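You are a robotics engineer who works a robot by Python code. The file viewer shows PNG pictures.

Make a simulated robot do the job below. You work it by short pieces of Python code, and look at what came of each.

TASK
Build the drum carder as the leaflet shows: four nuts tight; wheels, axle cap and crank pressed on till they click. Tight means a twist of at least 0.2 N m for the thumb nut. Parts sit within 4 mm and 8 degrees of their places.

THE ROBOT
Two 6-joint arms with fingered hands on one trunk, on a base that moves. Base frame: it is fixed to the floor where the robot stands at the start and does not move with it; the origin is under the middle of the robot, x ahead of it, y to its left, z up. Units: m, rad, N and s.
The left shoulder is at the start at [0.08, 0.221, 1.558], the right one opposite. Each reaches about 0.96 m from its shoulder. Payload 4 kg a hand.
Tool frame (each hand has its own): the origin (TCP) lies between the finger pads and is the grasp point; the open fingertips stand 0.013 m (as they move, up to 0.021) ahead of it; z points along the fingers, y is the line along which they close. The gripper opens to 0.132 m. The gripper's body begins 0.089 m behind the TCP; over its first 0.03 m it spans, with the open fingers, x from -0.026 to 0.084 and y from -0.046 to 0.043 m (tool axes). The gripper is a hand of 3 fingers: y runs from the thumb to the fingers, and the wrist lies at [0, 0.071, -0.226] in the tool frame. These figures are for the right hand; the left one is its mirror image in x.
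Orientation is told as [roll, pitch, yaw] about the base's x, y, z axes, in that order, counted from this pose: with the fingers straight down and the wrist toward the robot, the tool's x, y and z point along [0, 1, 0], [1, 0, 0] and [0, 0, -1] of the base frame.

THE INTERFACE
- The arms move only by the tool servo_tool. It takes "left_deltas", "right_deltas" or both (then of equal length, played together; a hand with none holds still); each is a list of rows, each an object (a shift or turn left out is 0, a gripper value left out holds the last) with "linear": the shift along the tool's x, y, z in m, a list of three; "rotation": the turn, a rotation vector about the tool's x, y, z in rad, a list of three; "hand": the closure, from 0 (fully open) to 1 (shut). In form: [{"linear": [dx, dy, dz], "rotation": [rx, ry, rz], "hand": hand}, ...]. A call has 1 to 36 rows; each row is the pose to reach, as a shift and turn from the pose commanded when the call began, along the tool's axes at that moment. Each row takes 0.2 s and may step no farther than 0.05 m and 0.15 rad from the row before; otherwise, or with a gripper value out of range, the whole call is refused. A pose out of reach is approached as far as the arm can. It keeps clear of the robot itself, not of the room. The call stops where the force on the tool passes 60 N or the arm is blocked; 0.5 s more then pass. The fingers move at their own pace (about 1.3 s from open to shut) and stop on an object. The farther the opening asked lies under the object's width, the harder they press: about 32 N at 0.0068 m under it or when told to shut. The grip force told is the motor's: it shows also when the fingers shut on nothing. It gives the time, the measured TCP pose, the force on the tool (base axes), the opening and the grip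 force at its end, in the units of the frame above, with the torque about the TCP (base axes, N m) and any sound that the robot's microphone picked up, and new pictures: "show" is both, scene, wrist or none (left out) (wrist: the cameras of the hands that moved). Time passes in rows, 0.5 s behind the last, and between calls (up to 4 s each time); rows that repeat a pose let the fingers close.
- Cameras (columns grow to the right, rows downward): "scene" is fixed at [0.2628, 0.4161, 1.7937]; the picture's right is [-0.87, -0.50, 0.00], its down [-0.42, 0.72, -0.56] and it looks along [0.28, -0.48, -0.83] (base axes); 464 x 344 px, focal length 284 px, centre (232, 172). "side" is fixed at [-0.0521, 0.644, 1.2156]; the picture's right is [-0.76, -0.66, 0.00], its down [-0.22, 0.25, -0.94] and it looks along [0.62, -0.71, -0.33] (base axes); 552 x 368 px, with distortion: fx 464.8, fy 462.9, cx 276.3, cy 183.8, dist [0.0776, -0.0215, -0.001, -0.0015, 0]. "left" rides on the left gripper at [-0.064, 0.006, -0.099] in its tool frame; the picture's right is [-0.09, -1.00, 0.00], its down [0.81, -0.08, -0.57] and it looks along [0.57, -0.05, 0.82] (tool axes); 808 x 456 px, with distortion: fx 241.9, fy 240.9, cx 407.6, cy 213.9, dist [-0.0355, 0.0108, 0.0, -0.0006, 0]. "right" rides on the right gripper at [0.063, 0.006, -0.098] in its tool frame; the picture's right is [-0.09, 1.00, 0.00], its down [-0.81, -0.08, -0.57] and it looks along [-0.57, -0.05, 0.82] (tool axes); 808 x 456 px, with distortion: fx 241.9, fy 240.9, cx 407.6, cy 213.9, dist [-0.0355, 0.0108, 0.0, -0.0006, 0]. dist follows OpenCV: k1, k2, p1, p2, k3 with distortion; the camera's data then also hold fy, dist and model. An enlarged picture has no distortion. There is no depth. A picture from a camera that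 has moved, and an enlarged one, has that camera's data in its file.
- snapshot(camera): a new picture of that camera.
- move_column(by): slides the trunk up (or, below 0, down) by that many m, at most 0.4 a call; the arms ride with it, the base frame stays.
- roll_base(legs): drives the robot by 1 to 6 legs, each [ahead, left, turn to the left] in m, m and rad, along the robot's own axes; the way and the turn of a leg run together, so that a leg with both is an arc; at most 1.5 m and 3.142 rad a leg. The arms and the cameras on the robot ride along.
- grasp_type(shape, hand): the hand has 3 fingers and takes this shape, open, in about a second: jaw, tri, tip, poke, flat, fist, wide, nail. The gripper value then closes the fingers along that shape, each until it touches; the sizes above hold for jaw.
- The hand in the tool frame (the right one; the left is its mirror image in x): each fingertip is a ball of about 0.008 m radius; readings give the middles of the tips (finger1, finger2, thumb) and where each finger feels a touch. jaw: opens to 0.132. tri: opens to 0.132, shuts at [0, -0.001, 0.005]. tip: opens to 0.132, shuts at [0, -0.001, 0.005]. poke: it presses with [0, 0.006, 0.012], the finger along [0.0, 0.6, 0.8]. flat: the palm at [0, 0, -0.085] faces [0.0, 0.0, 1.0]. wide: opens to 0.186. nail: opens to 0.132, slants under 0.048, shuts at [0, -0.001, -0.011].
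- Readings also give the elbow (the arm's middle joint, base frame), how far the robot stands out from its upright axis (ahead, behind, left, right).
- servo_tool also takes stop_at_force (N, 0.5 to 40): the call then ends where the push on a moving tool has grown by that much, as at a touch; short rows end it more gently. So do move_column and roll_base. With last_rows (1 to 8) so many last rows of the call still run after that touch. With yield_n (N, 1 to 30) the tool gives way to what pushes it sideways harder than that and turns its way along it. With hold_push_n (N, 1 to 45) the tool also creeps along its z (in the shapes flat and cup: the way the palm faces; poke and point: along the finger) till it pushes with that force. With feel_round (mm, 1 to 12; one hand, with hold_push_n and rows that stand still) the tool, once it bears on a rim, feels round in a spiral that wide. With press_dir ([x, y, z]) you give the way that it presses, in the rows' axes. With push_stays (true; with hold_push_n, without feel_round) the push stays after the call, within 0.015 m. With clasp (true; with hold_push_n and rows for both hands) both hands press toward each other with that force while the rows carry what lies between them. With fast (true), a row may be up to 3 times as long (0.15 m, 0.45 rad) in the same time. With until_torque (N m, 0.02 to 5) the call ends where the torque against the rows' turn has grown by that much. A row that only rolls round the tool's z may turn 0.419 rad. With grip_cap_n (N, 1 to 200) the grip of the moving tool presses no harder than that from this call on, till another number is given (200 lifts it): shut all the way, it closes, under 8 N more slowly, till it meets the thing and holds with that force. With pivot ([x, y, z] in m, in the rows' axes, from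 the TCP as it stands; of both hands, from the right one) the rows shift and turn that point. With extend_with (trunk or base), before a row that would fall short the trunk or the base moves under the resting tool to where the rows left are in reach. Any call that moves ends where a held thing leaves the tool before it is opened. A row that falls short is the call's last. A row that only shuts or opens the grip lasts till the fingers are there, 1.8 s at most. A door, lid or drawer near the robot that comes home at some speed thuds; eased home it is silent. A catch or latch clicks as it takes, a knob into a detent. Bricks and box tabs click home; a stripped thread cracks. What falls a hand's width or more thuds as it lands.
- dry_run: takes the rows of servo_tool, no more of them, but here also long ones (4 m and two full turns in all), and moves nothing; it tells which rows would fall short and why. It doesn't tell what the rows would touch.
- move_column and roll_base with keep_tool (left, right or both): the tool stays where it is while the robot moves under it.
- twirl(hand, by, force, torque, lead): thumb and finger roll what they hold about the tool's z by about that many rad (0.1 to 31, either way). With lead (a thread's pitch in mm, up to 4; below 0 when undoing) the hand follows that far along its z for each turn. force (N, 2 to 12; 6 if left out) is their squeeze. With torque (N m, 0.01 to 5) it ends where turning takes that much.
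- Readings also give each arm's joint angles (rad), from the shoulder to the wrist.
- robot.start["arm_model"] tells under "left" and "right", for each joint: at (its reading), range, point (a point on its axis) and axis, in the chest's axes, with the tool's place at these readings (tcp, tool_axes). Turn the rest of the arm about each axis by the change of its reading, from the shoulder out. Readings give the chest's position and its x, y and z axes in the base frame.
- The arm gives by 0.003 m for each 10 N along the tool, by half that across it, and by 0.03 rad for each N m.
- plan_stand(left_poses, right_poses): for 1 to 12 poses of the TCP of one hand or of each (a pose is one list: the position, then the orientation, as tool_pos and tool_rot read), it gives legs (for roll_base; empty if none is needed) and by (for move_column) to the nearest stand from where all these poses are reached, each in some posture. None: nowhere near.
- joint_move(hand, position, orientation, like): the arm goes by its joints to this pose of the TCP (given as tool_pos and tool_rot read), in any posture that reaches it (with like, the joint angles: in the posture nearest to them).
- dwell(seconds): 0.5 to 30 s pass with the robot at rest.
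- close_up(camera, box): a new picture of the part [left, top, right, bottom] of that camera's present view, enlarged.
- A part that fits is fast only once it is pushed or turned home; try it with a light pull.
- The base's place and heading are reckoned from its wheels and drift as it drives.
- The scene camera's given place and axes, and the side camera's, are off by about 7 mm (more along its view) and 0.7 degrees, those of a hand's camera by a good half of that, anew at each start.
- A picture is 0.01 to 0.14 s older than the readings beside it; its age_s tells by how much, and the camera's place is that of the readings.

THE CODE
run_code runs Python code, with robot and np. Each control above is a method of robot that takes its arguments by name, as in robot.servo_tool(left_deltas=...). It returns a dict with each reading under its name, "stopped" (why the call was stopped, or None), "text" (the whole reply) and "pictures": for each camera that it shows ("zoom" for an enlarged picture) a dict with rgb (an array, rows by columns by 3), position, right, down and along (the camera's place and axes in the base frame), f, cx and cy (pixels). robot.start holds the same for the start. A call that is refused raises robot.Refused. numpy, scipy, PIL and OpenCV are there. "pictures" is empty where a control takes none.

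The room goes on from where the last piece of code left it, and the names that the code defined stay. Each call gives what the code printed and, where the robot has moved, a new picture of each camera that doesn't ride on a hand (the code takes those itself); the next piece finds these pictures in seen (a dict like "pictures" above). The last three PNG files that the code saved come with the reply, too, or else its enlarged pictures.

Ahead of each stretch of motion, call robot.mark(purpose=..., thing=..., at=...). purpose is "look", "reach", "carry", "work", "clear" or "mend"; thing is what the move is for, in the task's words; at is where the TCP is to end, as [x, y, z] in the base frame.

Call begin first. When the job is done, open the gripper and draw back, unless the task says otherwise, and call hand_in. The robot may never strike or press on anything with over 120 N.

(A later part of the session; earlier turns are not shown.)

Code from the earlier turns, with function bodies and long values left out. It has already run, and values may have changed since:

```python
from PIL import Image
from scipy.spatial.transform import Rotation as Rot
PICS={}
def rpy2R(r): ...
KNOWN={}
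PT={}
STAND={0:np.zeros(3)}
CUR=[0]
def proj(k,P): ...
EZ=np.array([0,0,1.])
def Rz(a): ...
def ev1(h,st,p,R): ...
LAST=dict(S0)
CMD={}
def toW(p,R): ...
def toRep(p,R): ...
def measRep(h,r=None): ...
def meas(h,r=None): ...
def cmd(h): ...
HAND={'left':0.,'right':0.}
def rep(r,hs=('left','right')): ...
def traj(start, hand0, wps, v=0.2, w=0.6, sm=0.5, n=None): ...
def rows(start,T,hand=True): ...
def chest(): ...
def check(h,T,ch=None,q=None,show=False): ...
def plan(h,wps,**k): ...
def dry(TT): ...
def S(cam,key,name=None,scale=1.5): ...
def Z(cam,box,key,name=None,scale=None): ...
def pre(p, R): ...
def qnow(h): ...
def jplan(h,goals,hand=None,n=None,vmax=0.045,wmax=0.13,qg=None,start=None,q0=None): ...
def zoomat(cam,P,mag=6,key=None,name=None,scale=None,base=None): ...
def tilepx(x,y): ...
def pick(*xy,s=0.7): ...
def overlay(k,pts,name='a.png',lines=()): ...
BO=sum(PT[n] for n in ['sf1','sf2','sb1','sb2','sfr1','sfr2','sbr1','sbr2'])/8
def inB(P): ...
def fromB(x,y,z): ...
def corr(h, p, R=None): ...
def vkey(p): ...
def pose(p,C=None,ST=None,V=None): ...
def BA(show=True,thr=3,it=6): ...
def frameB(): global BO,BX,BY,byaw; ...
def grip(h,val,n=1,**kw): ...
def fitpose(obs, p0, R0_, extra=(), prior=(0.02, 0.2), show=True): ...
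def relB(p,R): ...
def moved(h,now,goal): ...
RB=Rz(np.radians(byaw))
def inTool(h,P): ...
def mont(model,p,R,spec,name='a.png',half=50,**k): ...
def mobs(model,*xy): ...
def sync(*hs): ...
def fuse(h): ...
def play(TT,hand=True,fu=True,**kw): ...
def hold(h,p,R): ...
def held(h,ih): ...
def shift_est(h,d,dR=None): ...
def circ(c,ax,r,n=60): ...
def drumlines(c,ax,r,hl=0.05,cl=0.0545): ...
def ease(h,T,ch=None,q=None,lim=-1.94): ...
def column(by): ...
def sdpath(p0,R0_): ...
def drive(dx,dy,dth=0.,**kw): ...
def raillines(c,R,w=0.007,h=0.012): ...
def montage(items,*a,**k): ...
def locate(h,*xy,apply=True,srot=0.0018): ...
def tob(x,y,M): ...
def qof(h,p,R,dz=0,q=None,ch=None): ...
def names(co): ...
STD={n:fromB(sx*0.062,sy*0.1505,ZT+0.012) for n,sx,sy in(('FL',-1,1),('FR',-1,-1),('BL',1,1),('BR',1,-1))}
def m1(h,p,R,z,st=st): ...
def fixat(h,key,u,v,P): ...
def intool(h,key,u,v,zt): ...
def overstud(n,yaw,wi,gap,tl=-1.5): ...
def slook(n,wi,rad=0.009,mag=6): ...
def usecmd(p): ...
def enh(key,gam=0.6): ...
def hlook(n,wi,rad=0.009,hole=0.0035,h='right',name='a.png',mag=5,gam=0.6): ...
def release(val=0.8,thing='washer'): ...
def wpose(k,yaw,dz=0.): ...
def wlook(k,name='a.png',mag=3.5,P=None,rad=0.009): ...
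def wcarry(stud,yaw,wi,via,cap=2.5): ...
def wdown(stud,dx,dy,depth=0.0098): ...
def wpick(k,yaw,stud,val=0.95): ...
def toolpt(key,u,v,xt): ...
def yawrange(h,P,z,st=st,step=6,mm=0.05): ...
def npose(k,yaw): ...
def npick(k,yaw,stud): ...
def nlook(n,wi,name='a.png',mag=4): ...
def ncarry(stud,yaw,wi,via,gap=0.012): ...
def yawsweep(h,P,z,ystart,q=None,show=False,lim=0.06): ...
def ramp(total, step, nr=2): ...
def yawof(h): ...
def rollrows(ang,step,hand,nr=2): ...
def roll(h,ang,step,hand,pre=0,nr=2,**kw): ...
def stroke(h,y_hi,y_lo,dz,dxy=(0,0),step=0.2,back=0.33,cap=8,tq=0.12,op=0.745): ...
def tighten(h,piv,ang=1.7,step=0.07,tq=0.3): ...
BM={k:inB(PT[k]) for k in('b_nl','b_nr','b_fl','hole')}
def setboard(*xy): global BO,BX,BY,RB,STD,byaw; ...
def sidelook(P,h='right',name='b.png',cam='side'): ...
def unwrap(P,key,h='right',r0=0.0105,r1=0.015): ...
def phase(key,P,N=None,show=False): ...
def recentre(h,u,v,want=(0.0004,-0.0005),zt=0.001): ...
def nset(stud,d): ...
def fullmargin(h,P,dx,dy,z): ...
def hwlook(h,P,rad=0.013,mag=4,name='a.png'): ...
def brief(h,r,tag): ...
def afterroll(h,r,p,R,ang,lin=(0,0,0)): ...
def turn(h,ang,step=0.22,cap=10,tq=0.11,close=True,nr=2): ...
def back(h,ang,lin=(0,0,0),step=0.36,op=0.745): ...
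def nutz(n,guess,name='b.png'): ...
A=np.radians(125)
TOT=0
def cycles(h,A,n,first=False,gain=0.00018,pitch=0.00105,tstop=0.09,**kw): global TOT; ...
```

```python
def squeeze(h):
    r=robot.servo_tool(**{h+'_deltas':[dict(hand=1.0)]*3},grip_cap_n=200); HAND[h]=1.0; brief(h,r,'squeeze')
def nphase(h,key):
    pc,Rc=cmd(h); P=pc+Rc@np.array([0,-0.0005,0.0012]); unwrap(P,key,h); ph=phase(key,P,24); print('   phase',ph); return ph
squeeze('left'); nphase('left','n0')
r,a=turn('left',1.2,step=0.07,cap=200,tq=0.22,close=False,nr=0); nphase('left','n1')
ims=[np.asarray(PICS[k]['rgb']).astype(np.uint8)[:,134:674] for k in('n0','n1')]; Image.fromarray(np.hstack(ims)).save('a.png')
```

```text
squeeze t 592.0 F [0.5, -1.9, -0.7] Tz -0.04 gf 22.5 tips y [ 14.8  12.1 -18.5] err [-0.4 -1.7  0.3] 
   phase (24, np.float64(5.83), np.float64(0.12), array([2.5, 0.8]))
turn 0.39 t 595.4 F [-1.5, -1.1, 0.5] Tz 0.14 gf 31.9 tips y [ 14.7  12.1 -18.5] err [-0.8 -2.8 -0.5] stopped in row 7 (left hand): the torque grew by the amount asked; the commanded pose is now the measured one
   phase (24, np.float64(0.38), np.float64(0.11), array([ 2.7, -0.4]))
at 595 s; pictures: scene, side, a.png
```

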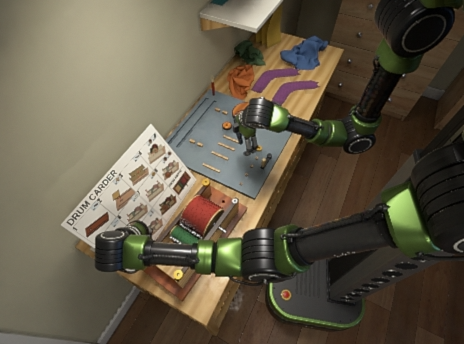

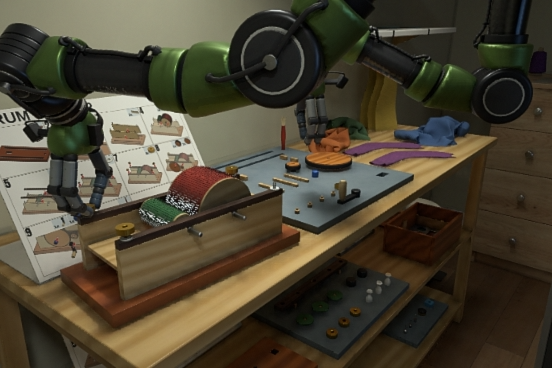

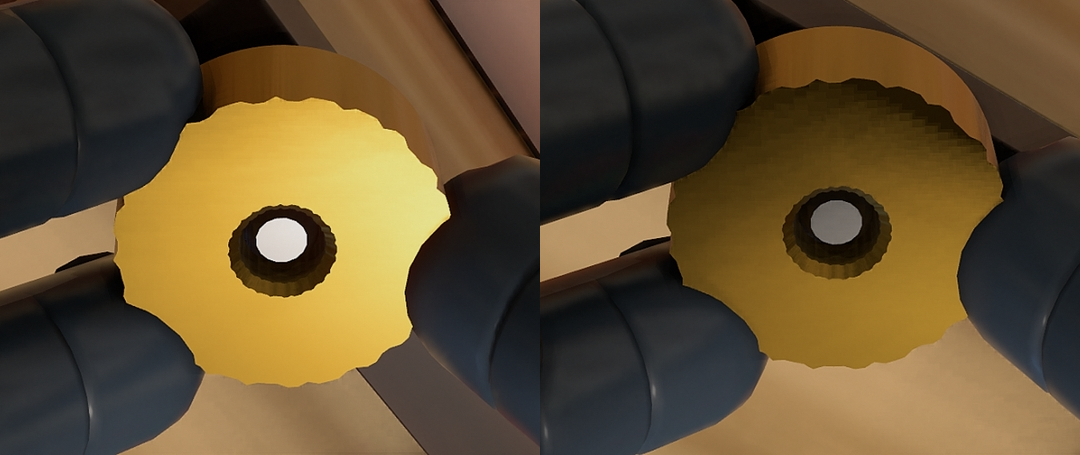

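```python
r,a=turn('left',0.16,step=0.06,cap=200,tq=None,close=False,nr=0); nphase('left','n2')
r,a=turn('left',0.16,step=0.06,cap=200,tq=None,close=False,nr=0); nphase('left','n3')
ims=[np.asarray(PICS[k]['rgb']).astype(np.uint8)[:,134:674] for k in('n2','n3')]; Image.fromarray(np.hstack(ims)).save('a.png')
```

```text
turn 0.16 t 596.4 F [-1.7, 1.2, 0.8] Tz 0.15 gf 32.0 tips y [ 14.3  10.3 -18.5] err [-1.1 -2.7 -0.6] 
   phase (24, np.float64(2.39), np.float64(0.08), array([2.2, 2.6]))
turn 0.16 t 597.7 F [-0.9, 1.3, 1.2] Tz 0.1 gf 32.5 tips y [ 15.9   4.1 -17.3] err [-1.  -2.9 -0.6] 
   phase (24, np.float64(-0.32), np.float64(0.04), array([-0.3,  0.2]))
at 598 s; pictures: scene, side, a.png
```

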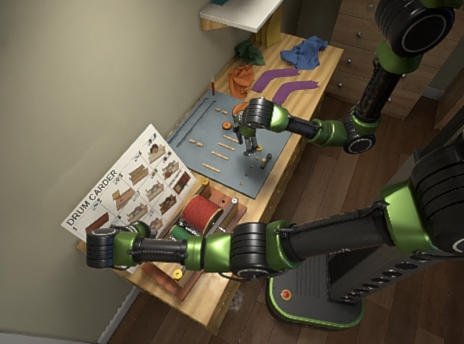

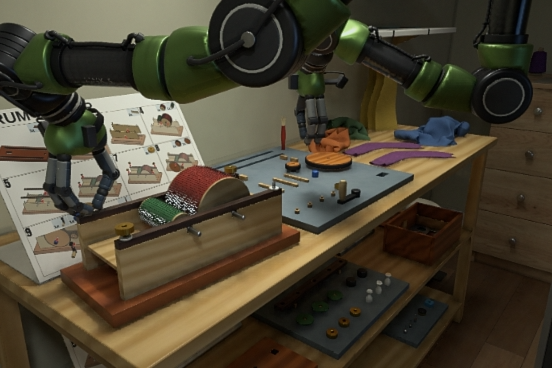

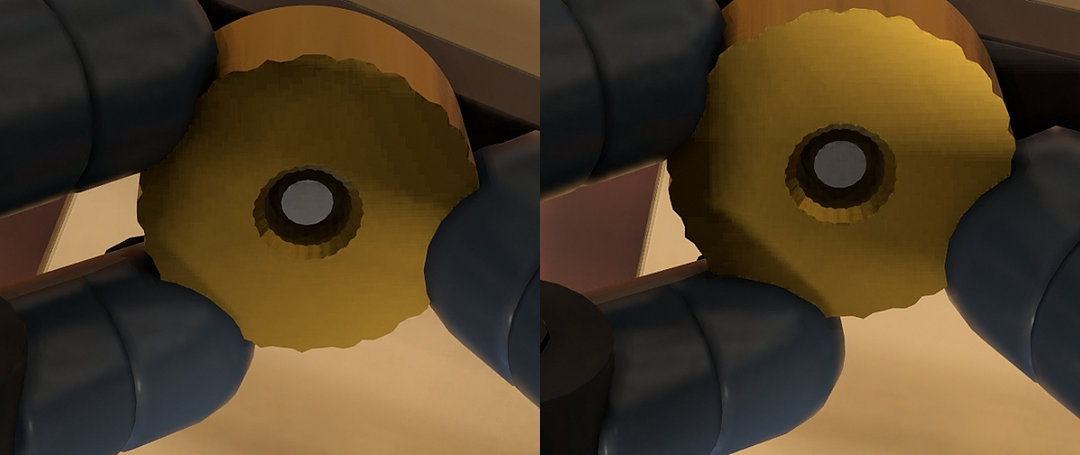

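```python
y=yawof('left'); print(y)
r=back('left',np.radians(187-y))
pc_,Rc_=cmd('left'); P=pc_+Rc_@np.array([0,-0.0005,0.0012]); hwlook('left',P); sidelook(np.r_[STD['BL'][:2],0.9325],'left')
```

```text
93.70660065176325
back -1.63 t 600.6 F [-0.3, 0.4, 0.8] Tz 0.01 gf 0.0 tips y [ 25.2  25.2 -26.6] err [-0.8 -2.9 -0.2] 
pred px [508.7 326.2]
side pred [549.6 368.6]
at 601 s; pictures: scene, side, a.png, b.png
```

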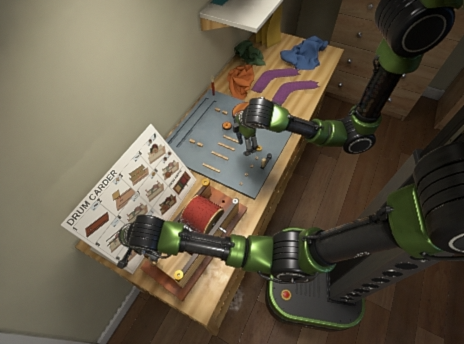

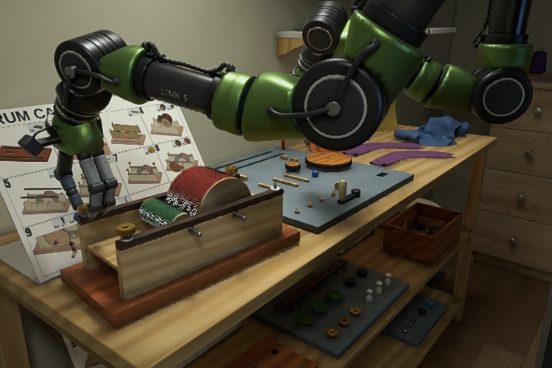

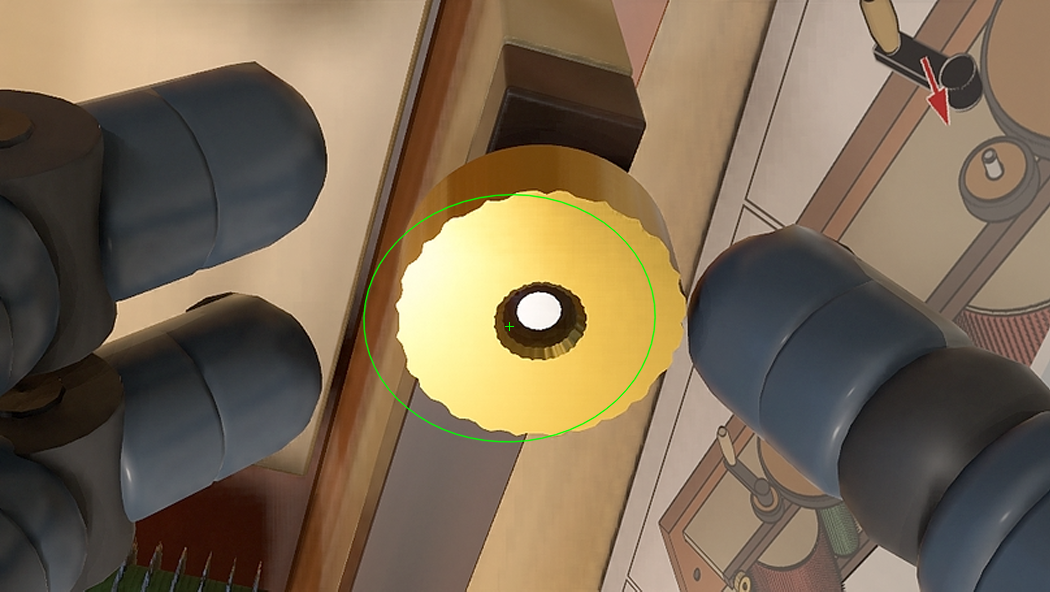

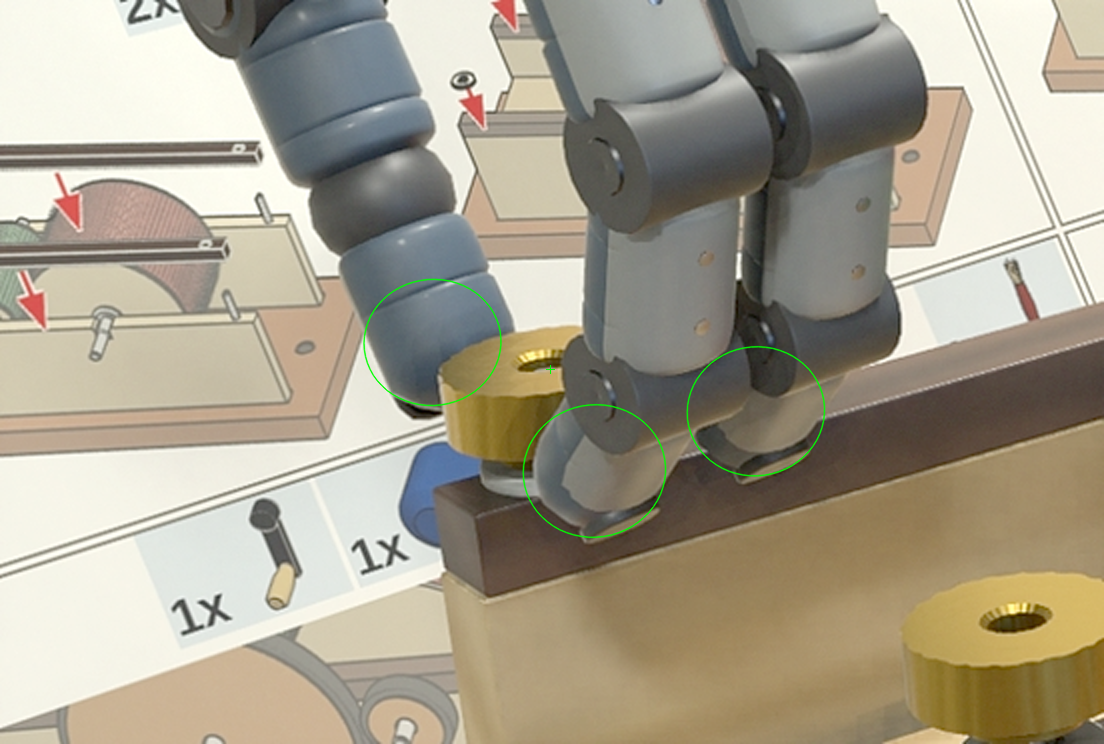

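```python
print(cmd('left'),meas('left'),HAND)
```

```text
(array([0.6356, 0.3133, 0.9341]), array([[ 0.1219, -0.9925,  0.    ],
       [-0.9925, -0.1219,  0.    ],
       [ 0.    ,  0.    , -1.    ]])) (array([0.6348, 0.3105, 0.9339]), array([[ 0.1099, -0.9939, -0.0017],
       [-0.9939, -0.1099, -0.0032],
       [ 0.003 ,  0.002 , -1.    ]])) {'left': 0.745, 'right': 0.7400000000000085}
at 601 s; pictures: none, as the robot has not moved
```

```python
pc,Rc=cmd('left'); print(yawof('left'), LAST['left_fingertips'])
hwlook('left',pc+Rc@np.array([0,-0.0005,0.0012]))
S('side','sd',name='b.png',scale=2); S('scene','sc',name='c.png',scale=2)
```

```text
-173.00000000000003 [[-0.012, 0.0252, 0.0058], [0.0124, 0.0252, 0.0058], [-0.0001, -0.0266, 0.0037]]
pred px [524.5 295. ]
at 601 s; pictures: a.png, b.png, c.png
```

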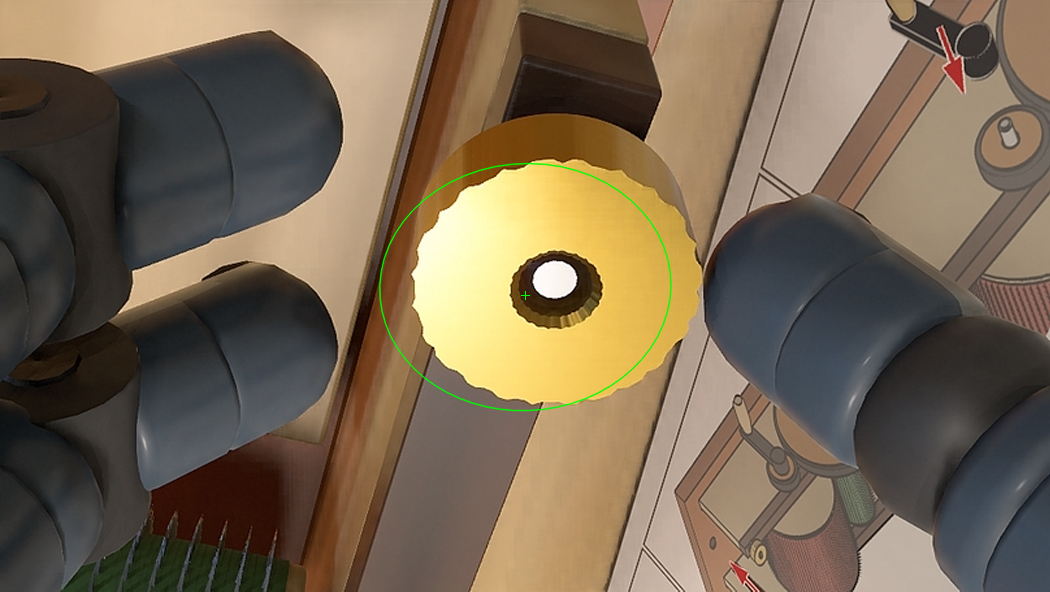

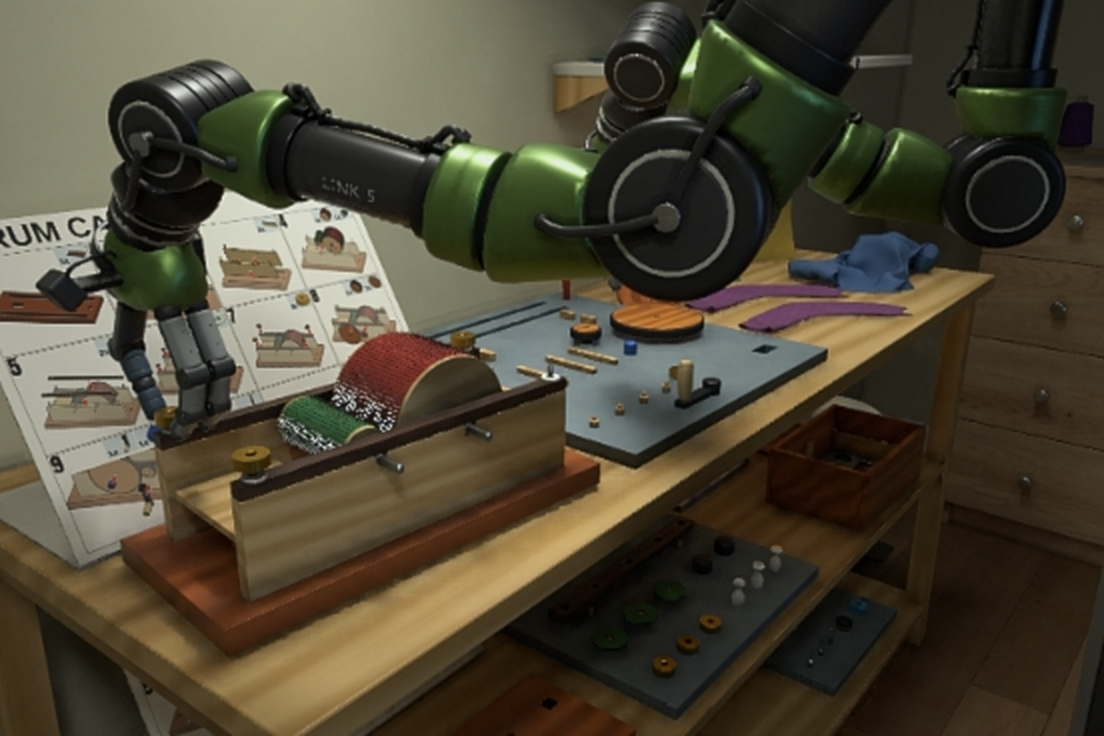

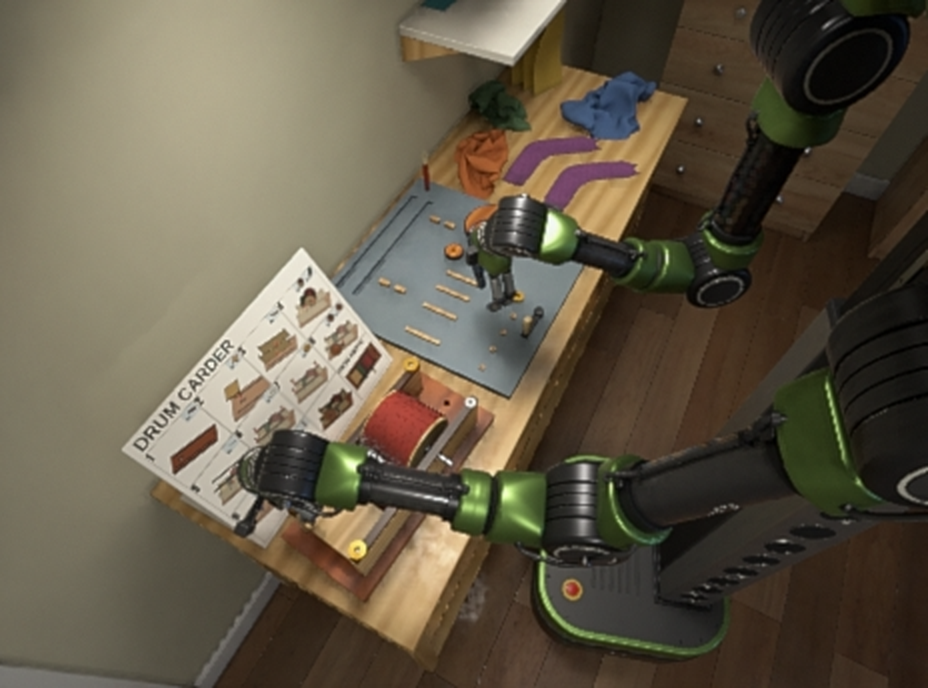

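```python
p,R=recentre('left',557+2,290+8,want=(0.0,-0.0005),zt=0.0012)
robot.mark(purpose='work',thing='thumb nut',at=[float(x) for x in p])
r=play({'left':[(p,R,0.745),(p,R,0.745)]},fu=False)
squeeze('left'); print(LAST['left_fingertips'],LAST['left_torque'])
ph0=nphase('left','u0')
pc,Rc=cmd('left'); hwlook('left',pc+Rc@np.array([0,-0.0005,0.0012]))
```

```text
nut in tool [ 0.  -3.6  1.2]
t 601.2 stopped: None | chest z 1.461
  left [0.6363 0.312  0.933 ] rpy [   0.11   -0.11 -173.69] F [-0.4, 0.6, 0.2] T [0.02, -0.03, -0.03] w 0.034 gf 0.0 q [ 0.02  0.4   1.37  0.2  -1.1   2.84]
  > left joints allow a turn about the tool's z of: [2.269, 0.0]
squeeze t 603.1 F [-1.2, -1.4, -0.3] Tz 0.0 gf 31.4 tips y [ 14.7  13.8 -17.6] err [-1.9 -2.1 -0.3] 
[[-0.0121, 0.0147, 0.0045], [0.0119, 0.0138, 0.0056], [-0.0002, -0.0176, 0.0031]] [-0.03, 0.11, 0.0]
   phase (24, np.float64(4.4), np.float64(0.19), array([-0.3,  0.5]))
pred px [524.8 295.1]
at 603 s; pictures: scene, side, a.png
```

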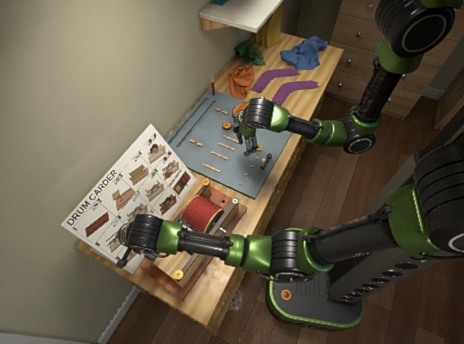

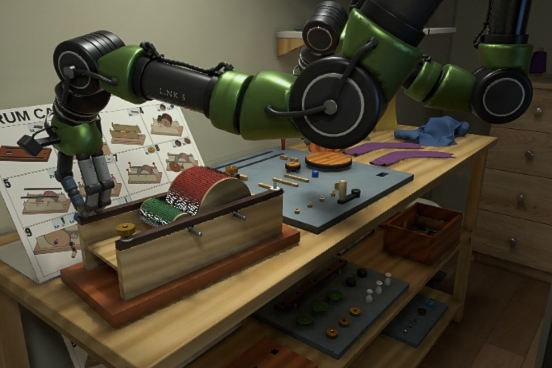

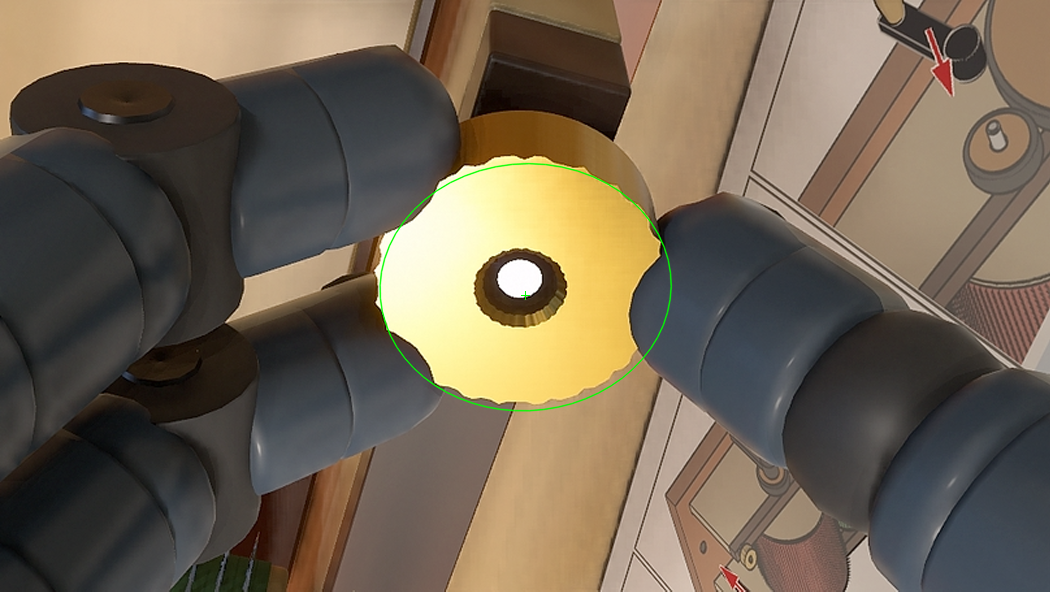

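```python
for i in range(3):
    r,a=turn('left',0.12,step=0.06,cap=200,tq=None,close=False,nr=0); print(LAST['left_fingertips'],LAST['left_torque'])
    nphase('left','u%d'%(i+1))
    if LAST['left_torque'][2]>=0.26 or r['stopped']: break
pc,Rc=cmd('left'); hwlook('left',pc+Rc@np.array([0,-0.0005,0.0012]))
```

```text
turn 0.12 t 604.4 F [-0.5, 0.6, -0.9] Tz 0.19 gf 32.5 tips y [ 14.7  13.8 -17.6] err [-2.  -2.2 -0.3] 
[[-0.0121, 0.0147, 0.0045], [0.0119, 0.0138, 0.0056], [-0.0002, -0.0176, 0.0031]] [0.01, 0.05, 0.19]
   phase (24, np.float64(1.15), np.float64(0.16), array([-0.1,  0.5]))
turn 0.12 t 605.3 F [-1.0, -2.1, 0.6] Tz 0.19 gf 31.9 tips y [ 14.7  11.9 -17.6] err [-2.  -2.4 -0.1] 
[[-0.0121, 0.0147, 0.0045], [0.0124, 0.0119, 0.0045], [-0.0002, -0.0176, 0.0031]] [0.02, 0.06, 0.19]
   phase (24, np.float64(-1.2), np.float64(0.13), array([0.5, 1.7]))
turn 0.12 t 606.2 F [-0.8, -2.5, -0.1] Tz 0.26 gf 32.2 tips y [ 14.7  11.9 -17.6] err [-1.8 -3.2 -0.5] 
[[-0.0121, 0.0147, 0.0045], [0.0124, 0.0119, 0.0045], [-0.0002, -0.0176, 0.0031]] [-0.01, 0.1, 0.26]
   phase (24, np.float64(-2.55), np.float64(0.09), array([0.9, 1.8]))
pred px [523.9 294.7]
at 606 s; pictures: scene, side, a.png
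```

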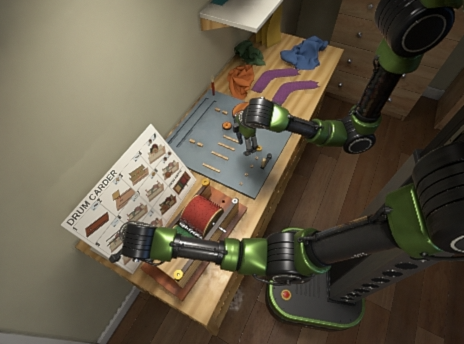

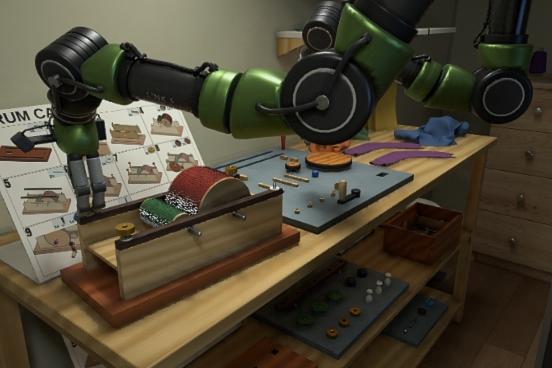

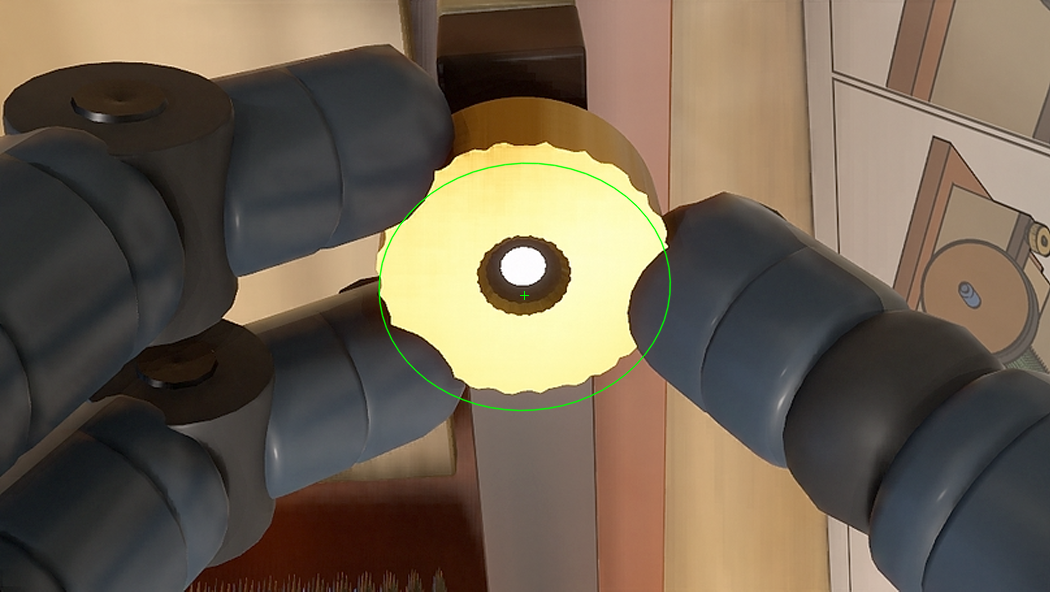

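```python
r,a=turn('left',0.10,step=0.05,cap=200,tq=None,close=False,nr=0); print(LAST['left_fingertips'],LAST['left_torque'])
nphase('left','u4')
pc,Rc=cmd('left'); hwlook('left',pc+Rc@np.array([0,-0.0005,0.0012]))
```

```text
turn 0.10 t 607.2 F [-2.3, -6.7, -0.2] Tz 0.14 gf 32.1 tips y [ 16.5  10.3 -17.6] err [-1.  -4.8 -1.1] 
[[-0.0115, 0.0165, 0.0057], [0.0119, 0.0103, 0.0041], [-0.0002, -0.0176, 0.0031]] [0.01, 0.06, 0.14]
   phase (24, np.float64(-5.45), np.float64(0.08), array([1.9, 2.8]))
pred px [524.  295.2]
at 607 s; pictures: scene, side, a.png
```

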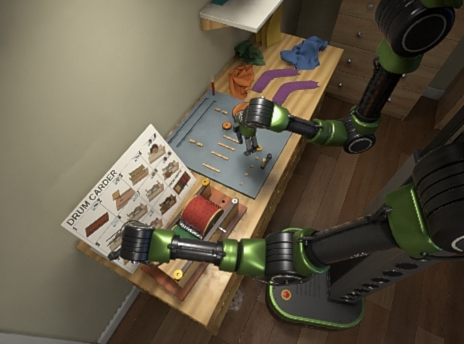

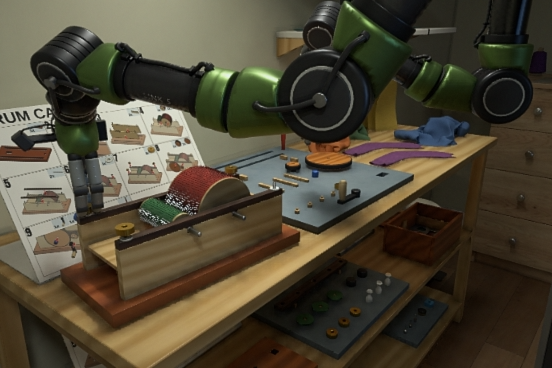

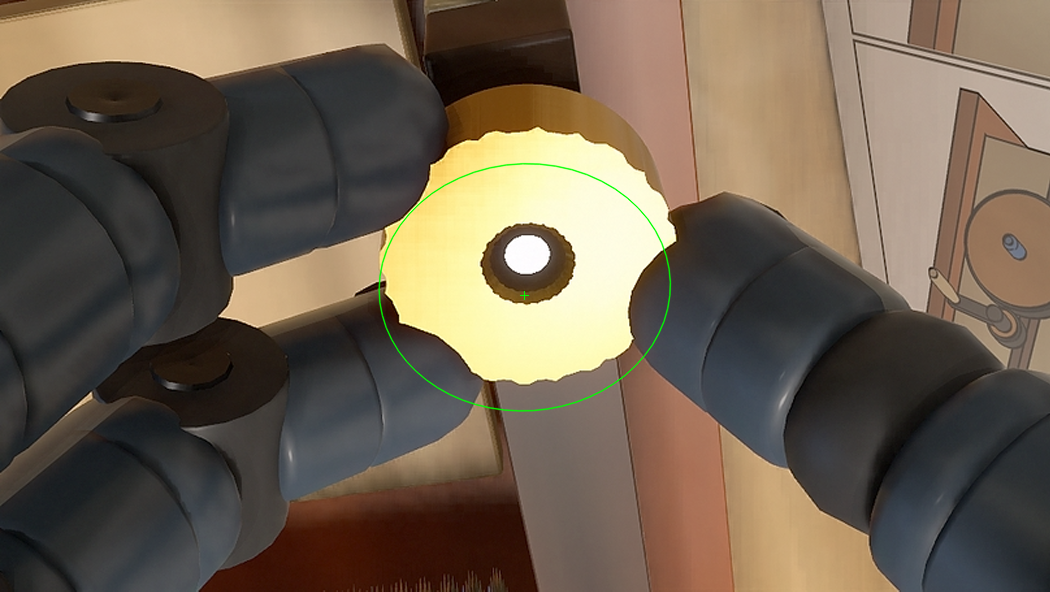

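```python
Rn=Rz(-0.46); lin=Rn@np.array([-0.0012,0,0])
r=back('left',0.46,lin=lin,step=0.25)
print(yawof('left'))
nphase('left','v0')
pc,Rc=cmd('left'); hwlook('left',pc+Rc@np.array([0,-0.0005,0.0012]))
```

```text
back -0.46 t 611.5 F [0.0, 0.1, 0.0] Tz -0.01 gf 0.1 tips y [ 24.6  24.9 -25.5] err [-0.8 -1.8  0.6] 
-173.00000000000003
   phase (24, np.float64(1.84), np.float64(0.16), array([-0.2, -0.3]))
pred px [524.6 295.1]
at 611 s; pictures: scene, side, a.png
```

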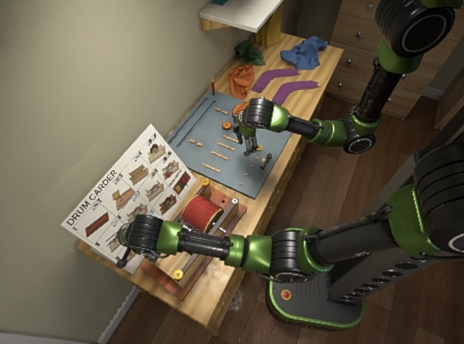

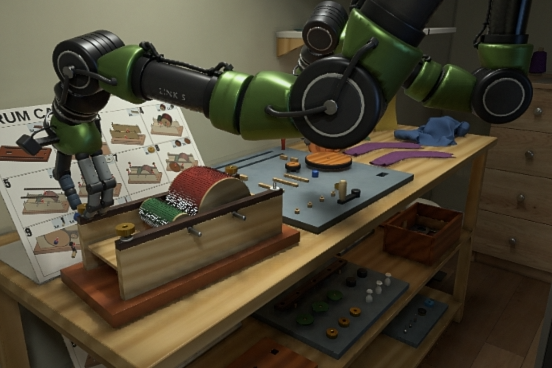

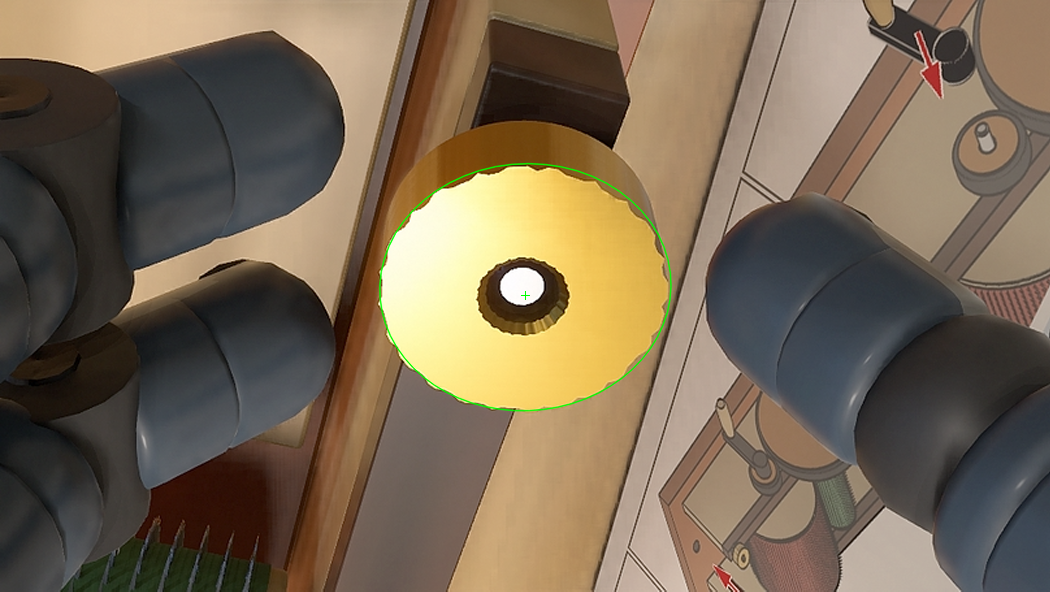

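```python
squeeze('left'); nphase('left','v1'); TZ=[]
for i in range(4):
    r,a=turn('left',0.12 if i==0 else 0.07,step=0.07,cap=200,tq=None,close=False,nr=0); TZ.append(LAST['left_torque'][2])
    nphase('left','v%d'%(i+2))
    if r['stopped'] or np.linalg.norm(LAST['left_force'][:2])>4 or (len(TZ)>1 and min(TZ[-2:])>=0.25): break
print(TZ)
pc,Rc=cmd('left'); hwlook('left',pc+Rc@np.array([0,-0.0005,0.0012]))
```

```text
squeeze t 613.4 F [1.0, 0.3, -0.6] Tz 0.03 gf 31.9 tips y [ 17.1  15.9 -15.8] err [-2.9 -2.9 -0.8] 
   phase (24, np.float64(0.96), np.float64(0.19), array([-1.9, -1. ]))
turn 0.12 t 614.3 F [0.8, -2.8, 0.6] Tz 0.17 gf 31.9 tips y [ 17.1  15.9 -15.8] err [-2.9 -3.  -0.7] 
   phase (24, np.float64(-1.53), np.float64(0.17), array([-1.7, -0.8]))
turn 0.07 t 615.0 F [0.3, -2.2, -1.1] Tz 0.24 gf 32.0 tips y [ 14.2  15.9 -15.8] err [-2.6 -3.2 -0.4] 
   phase (24, np.float64(-2.44), np.float64(0.14), array([-1.7, -0.6]))
turn 0.07 t 615.9 F [0.3, -1.7, 0.0] Tz 0.3 gf 32.4 tips y [ 15.   15.9 -15.8] err [-2.7 -3.1 -0.5] 
   phase (24, np.float64(-2.04), np.float64(0.13), array([-1.8, -0.7]))
turn 0.07 t 616.6 F [0.4, -3.2, -1.8] Tz 0.31 gf 31.8 tips y [ 15.   15.9 -15.8] err [-2.8 -3.1 -0.3] 
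   phase (24, np.float64(-4.97), np.float64(0.16), array([-1.8, -0.7]))
[0.17, 0.24, 0.3, 0.31]
pred px [523.9 294.8]
at 617 s; pictures: scene, side, a.png
```

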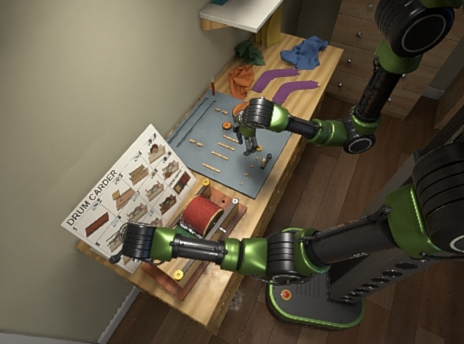

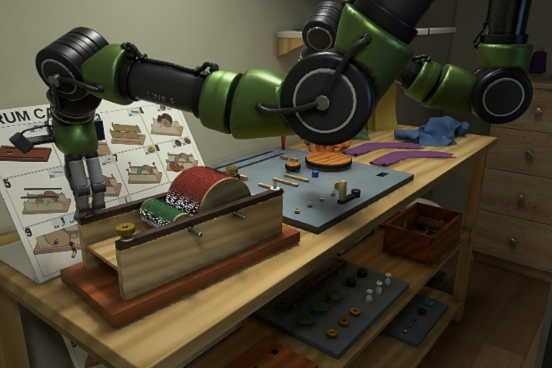

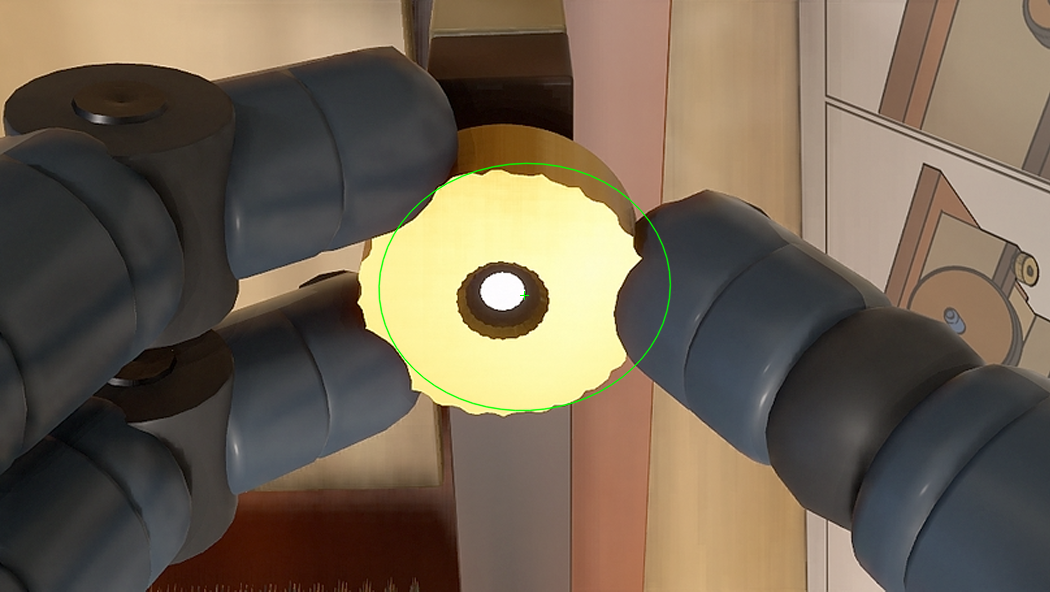

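```python
PFL=np.r_[STD['FL'][:2],0.937]; PFR=np.r_[STD['FR'][:2],0.937]
print(PFL,PFR,STAND[CUR[0]],LAST['robot x, y, heading'])
zs=[1.48,1.50,1.52,1.54,1.56,1.58]
for dx in(0,-0.03):
  for dy in(-0.10,-0.125,-0.15):
    print(dx,dy,'L',[fullmargin('left',PFL,dx,dy,z) for z in zs]); print('         R',[fullmargin('right',PFR,dx,dy,z) for z in zs])
print(cmd('right'))
```

```text
[0.5124 0.3215 0.937 ] [0.4926 0.0212 0.937 ] [ 0.0025 -0.0029  0.0015] [0.0775, -0.1234, 0.364]
0 -0.1 L ['-0.23/0.86', '-0.16/0.78', '-0.08/0.67', ' 0.03/0.51', '   --   ', '   --   ']
         R ['-0.33/1.11', '-0.27/1.05', '-0.21/0.97', '-0.14/0.88', '-0.06/0.78', ' 0.03/0.65']
0 -0.125 L ['-0.17/0.74', '-0.09/0.63', ' 0.02/0.46', '   --   ', '   --   ', '   --   ']
         R ['-0.28/0.98', '-0.22/0.91', '-0.14/0.82', '-0.06/0.71', ' 0.04/0.57', ' 0.24/0.23']
0 -0.15 L ['-0.09/0.56', ' 0.04/0.35', '   --   ', '   --   ', '   --   ', '   --   ']
         R ['-0.21/0.83', '-0.14/0.73', '-0.05/0.61', ' 0.07/0.42', '   --   ', '   --   ']
-0.03 -0.1 L ['-0.13/0.63', '-0.02/0.49', '   --   ', '   --   ', '   --   ', '   --   ']
         R ['-0.30/1.02', '-0.23/0.94', '-0.16/0.86', '-0.08/0.76', ' 0.01/0.63', ' 0.14/0.43']
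-0.03 -0.125 L ['-0.01/0.40', '   --   ', '   --   ', '   --   ', '   --   ', '   --   ']
         R ['-0.24/0.87', '-0.16/0.79', '-0.08/0.68', ' 0.02/0.53', '   --   ', '   --   ']
-0.03 -0.15 L ['   --   ', '   --   ', '   --   ', '   --   ', '   --   ', '   --   ']
         R ['-0.15/0.69', '-0.06/0.56', ' 0.08/0.33', '   --   ', '   --   ', '   --   ']
(array([ 0.5569, -0.1648,  0.9778]), array([[-0.4978, -0.8673, -0.001 ],
       [-0.8673,  0.4978, -0.0017],
       [ 0.002 ,  0.    , -1.    ]]))
at 617 s; pictures: none, as the robot has not moved
```

```python
pc,Rc=cmd('left')
robot.mark(purpose='clear',thing='thumb nut',at=[float(x) for x in pc+[0,0,0.062]])
r=grip('left',0.745)
print(LAST['left_force'])
if np.linalg.norm(LAST['left_force'])<3:
    r=column(0.062)
    robot.mark(purpose='reach',thing='thumb nut',at=[float(x) for x in cmd('left')[0]+[0,-0.125,0]])
    r=drive(0,-0.125)
```

```text
t 618.7 stopped: None | chest z 1.4618
  left [0.6373 0.3144 0.9346] rpy [ -0.06  -0.29 167.62] F [0.1, -0.1, -0.5] T [-0.02, 0.02, 0.02] w 0.0325 gf 0.1 q [ 0.06  0.43  1.32  0.42 -1.19  2.46]
  > left_mean force: [0.35, -0.69, -1.04]
  > right_mean force: [0.04, 0.05, 0.02]
  > left joints allow a turn about the tool's z of: [1.92, -0.349]
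  tips [[-0.0123, 0.0249, 0.0052], [0.0122, 0.0254, 0.005], [-0.0004, -0.0256, 0.0042]]
[0.1, -0.1, -0.5]
t 620.0 stopped: None | chest z 1.5239
  left [0.6377 0.3132 0.9942] rpy [ -0.06  -0.29 167.62] F [-0.2, -0.7, -0.1] T [0.02, 0.01, -0.01] w 0.0325 gf 0.1 q [ 0.06  0.43  1.32  0.42 -1.19  2.46]
  right [ 0.5561 -0.166   1.0376] rpy [  0.11  -0.11 150.14] F [-0.3, -0.6, 1.0] T [0.01, -0.02, -0.03] w 0.0354 gf 0.1 q [-0.23 -0.13  2.17 -0.62 -1.66 -2.2 ]
t 622.1 stopped: None | chest z 1.523
  left [0.6361 0.1927 0.9954] rpy [  0.06  -0.29 167.73] F [-0.8, 0.1, 0.1] T [0.01, 0.01, 0.01] w 0.0325 gf 0.0 q [ 0.06  0.43  1.32  0.42 -1.19  2.46]
  right [ 0.5563 -0.2866  1.0403] rpy [  0.11   0.   150.14] F [-0.5, 0.1, 0.2] T [0.0, -0.01, -0.01] w 0.0354 gf 0.2 q [-0.23 -0.13  2.17 -0.62 -1.66 -2.21]
[0.0778, -0.2508, 0.366]
at 622 s; pictures: scene, side
```

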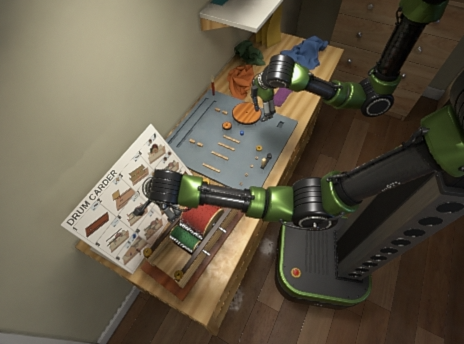

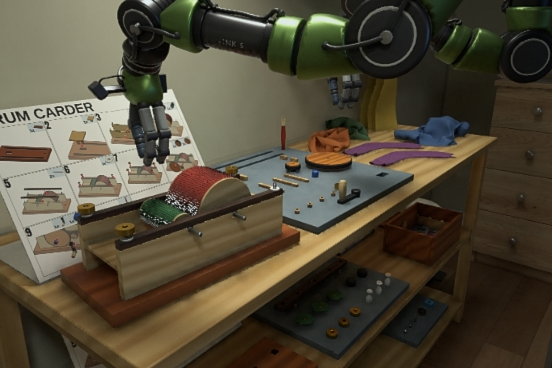

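```python
mont(BM,BO,RB,[('side','b_nl b_nr b_fl FR'),('scene','b_nl b_nr hole FR')])
```

```text
at 622 s; pictures: a.png
```

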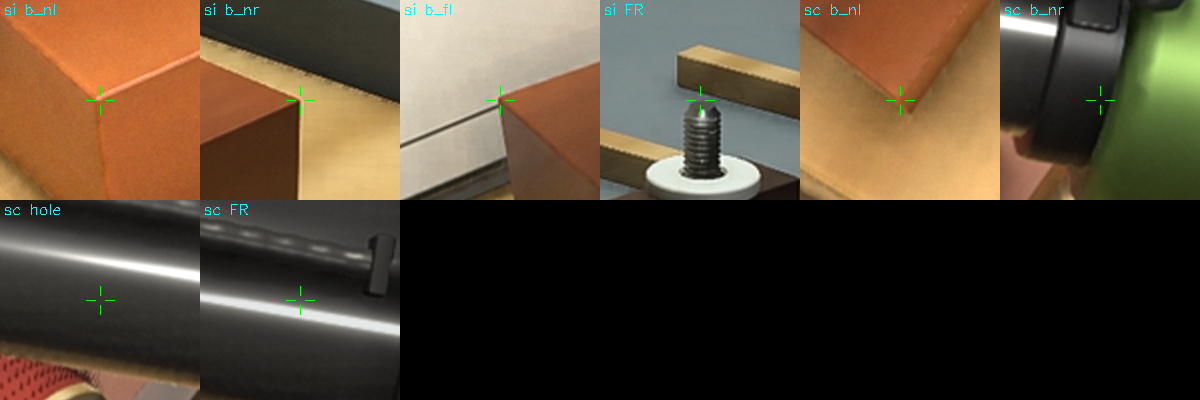

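```python
S('left','l0',name='b.png',scale=1.3); S('right','r0',name='c.png',scale=1.3)
it=[('right',n,PT[n]) for n in 'cap crankhub smallwheel bigwheel nut3 mat_front_left mat_front_right crankknob'.split()]
it+=[('left','c_'+n,BO+RB@BM[n]) for n in 'b_nl b_nr b_fl hole FR'.split()]
montage(it,'a.png',half=50)
print(KNOWN.keys())
```

```text
dict_keys(['L1', 'L2', 'Lt', 'R1', 'R2', 'Rt'])
at 622 s; pictures: b.png, c.png, a.png
```

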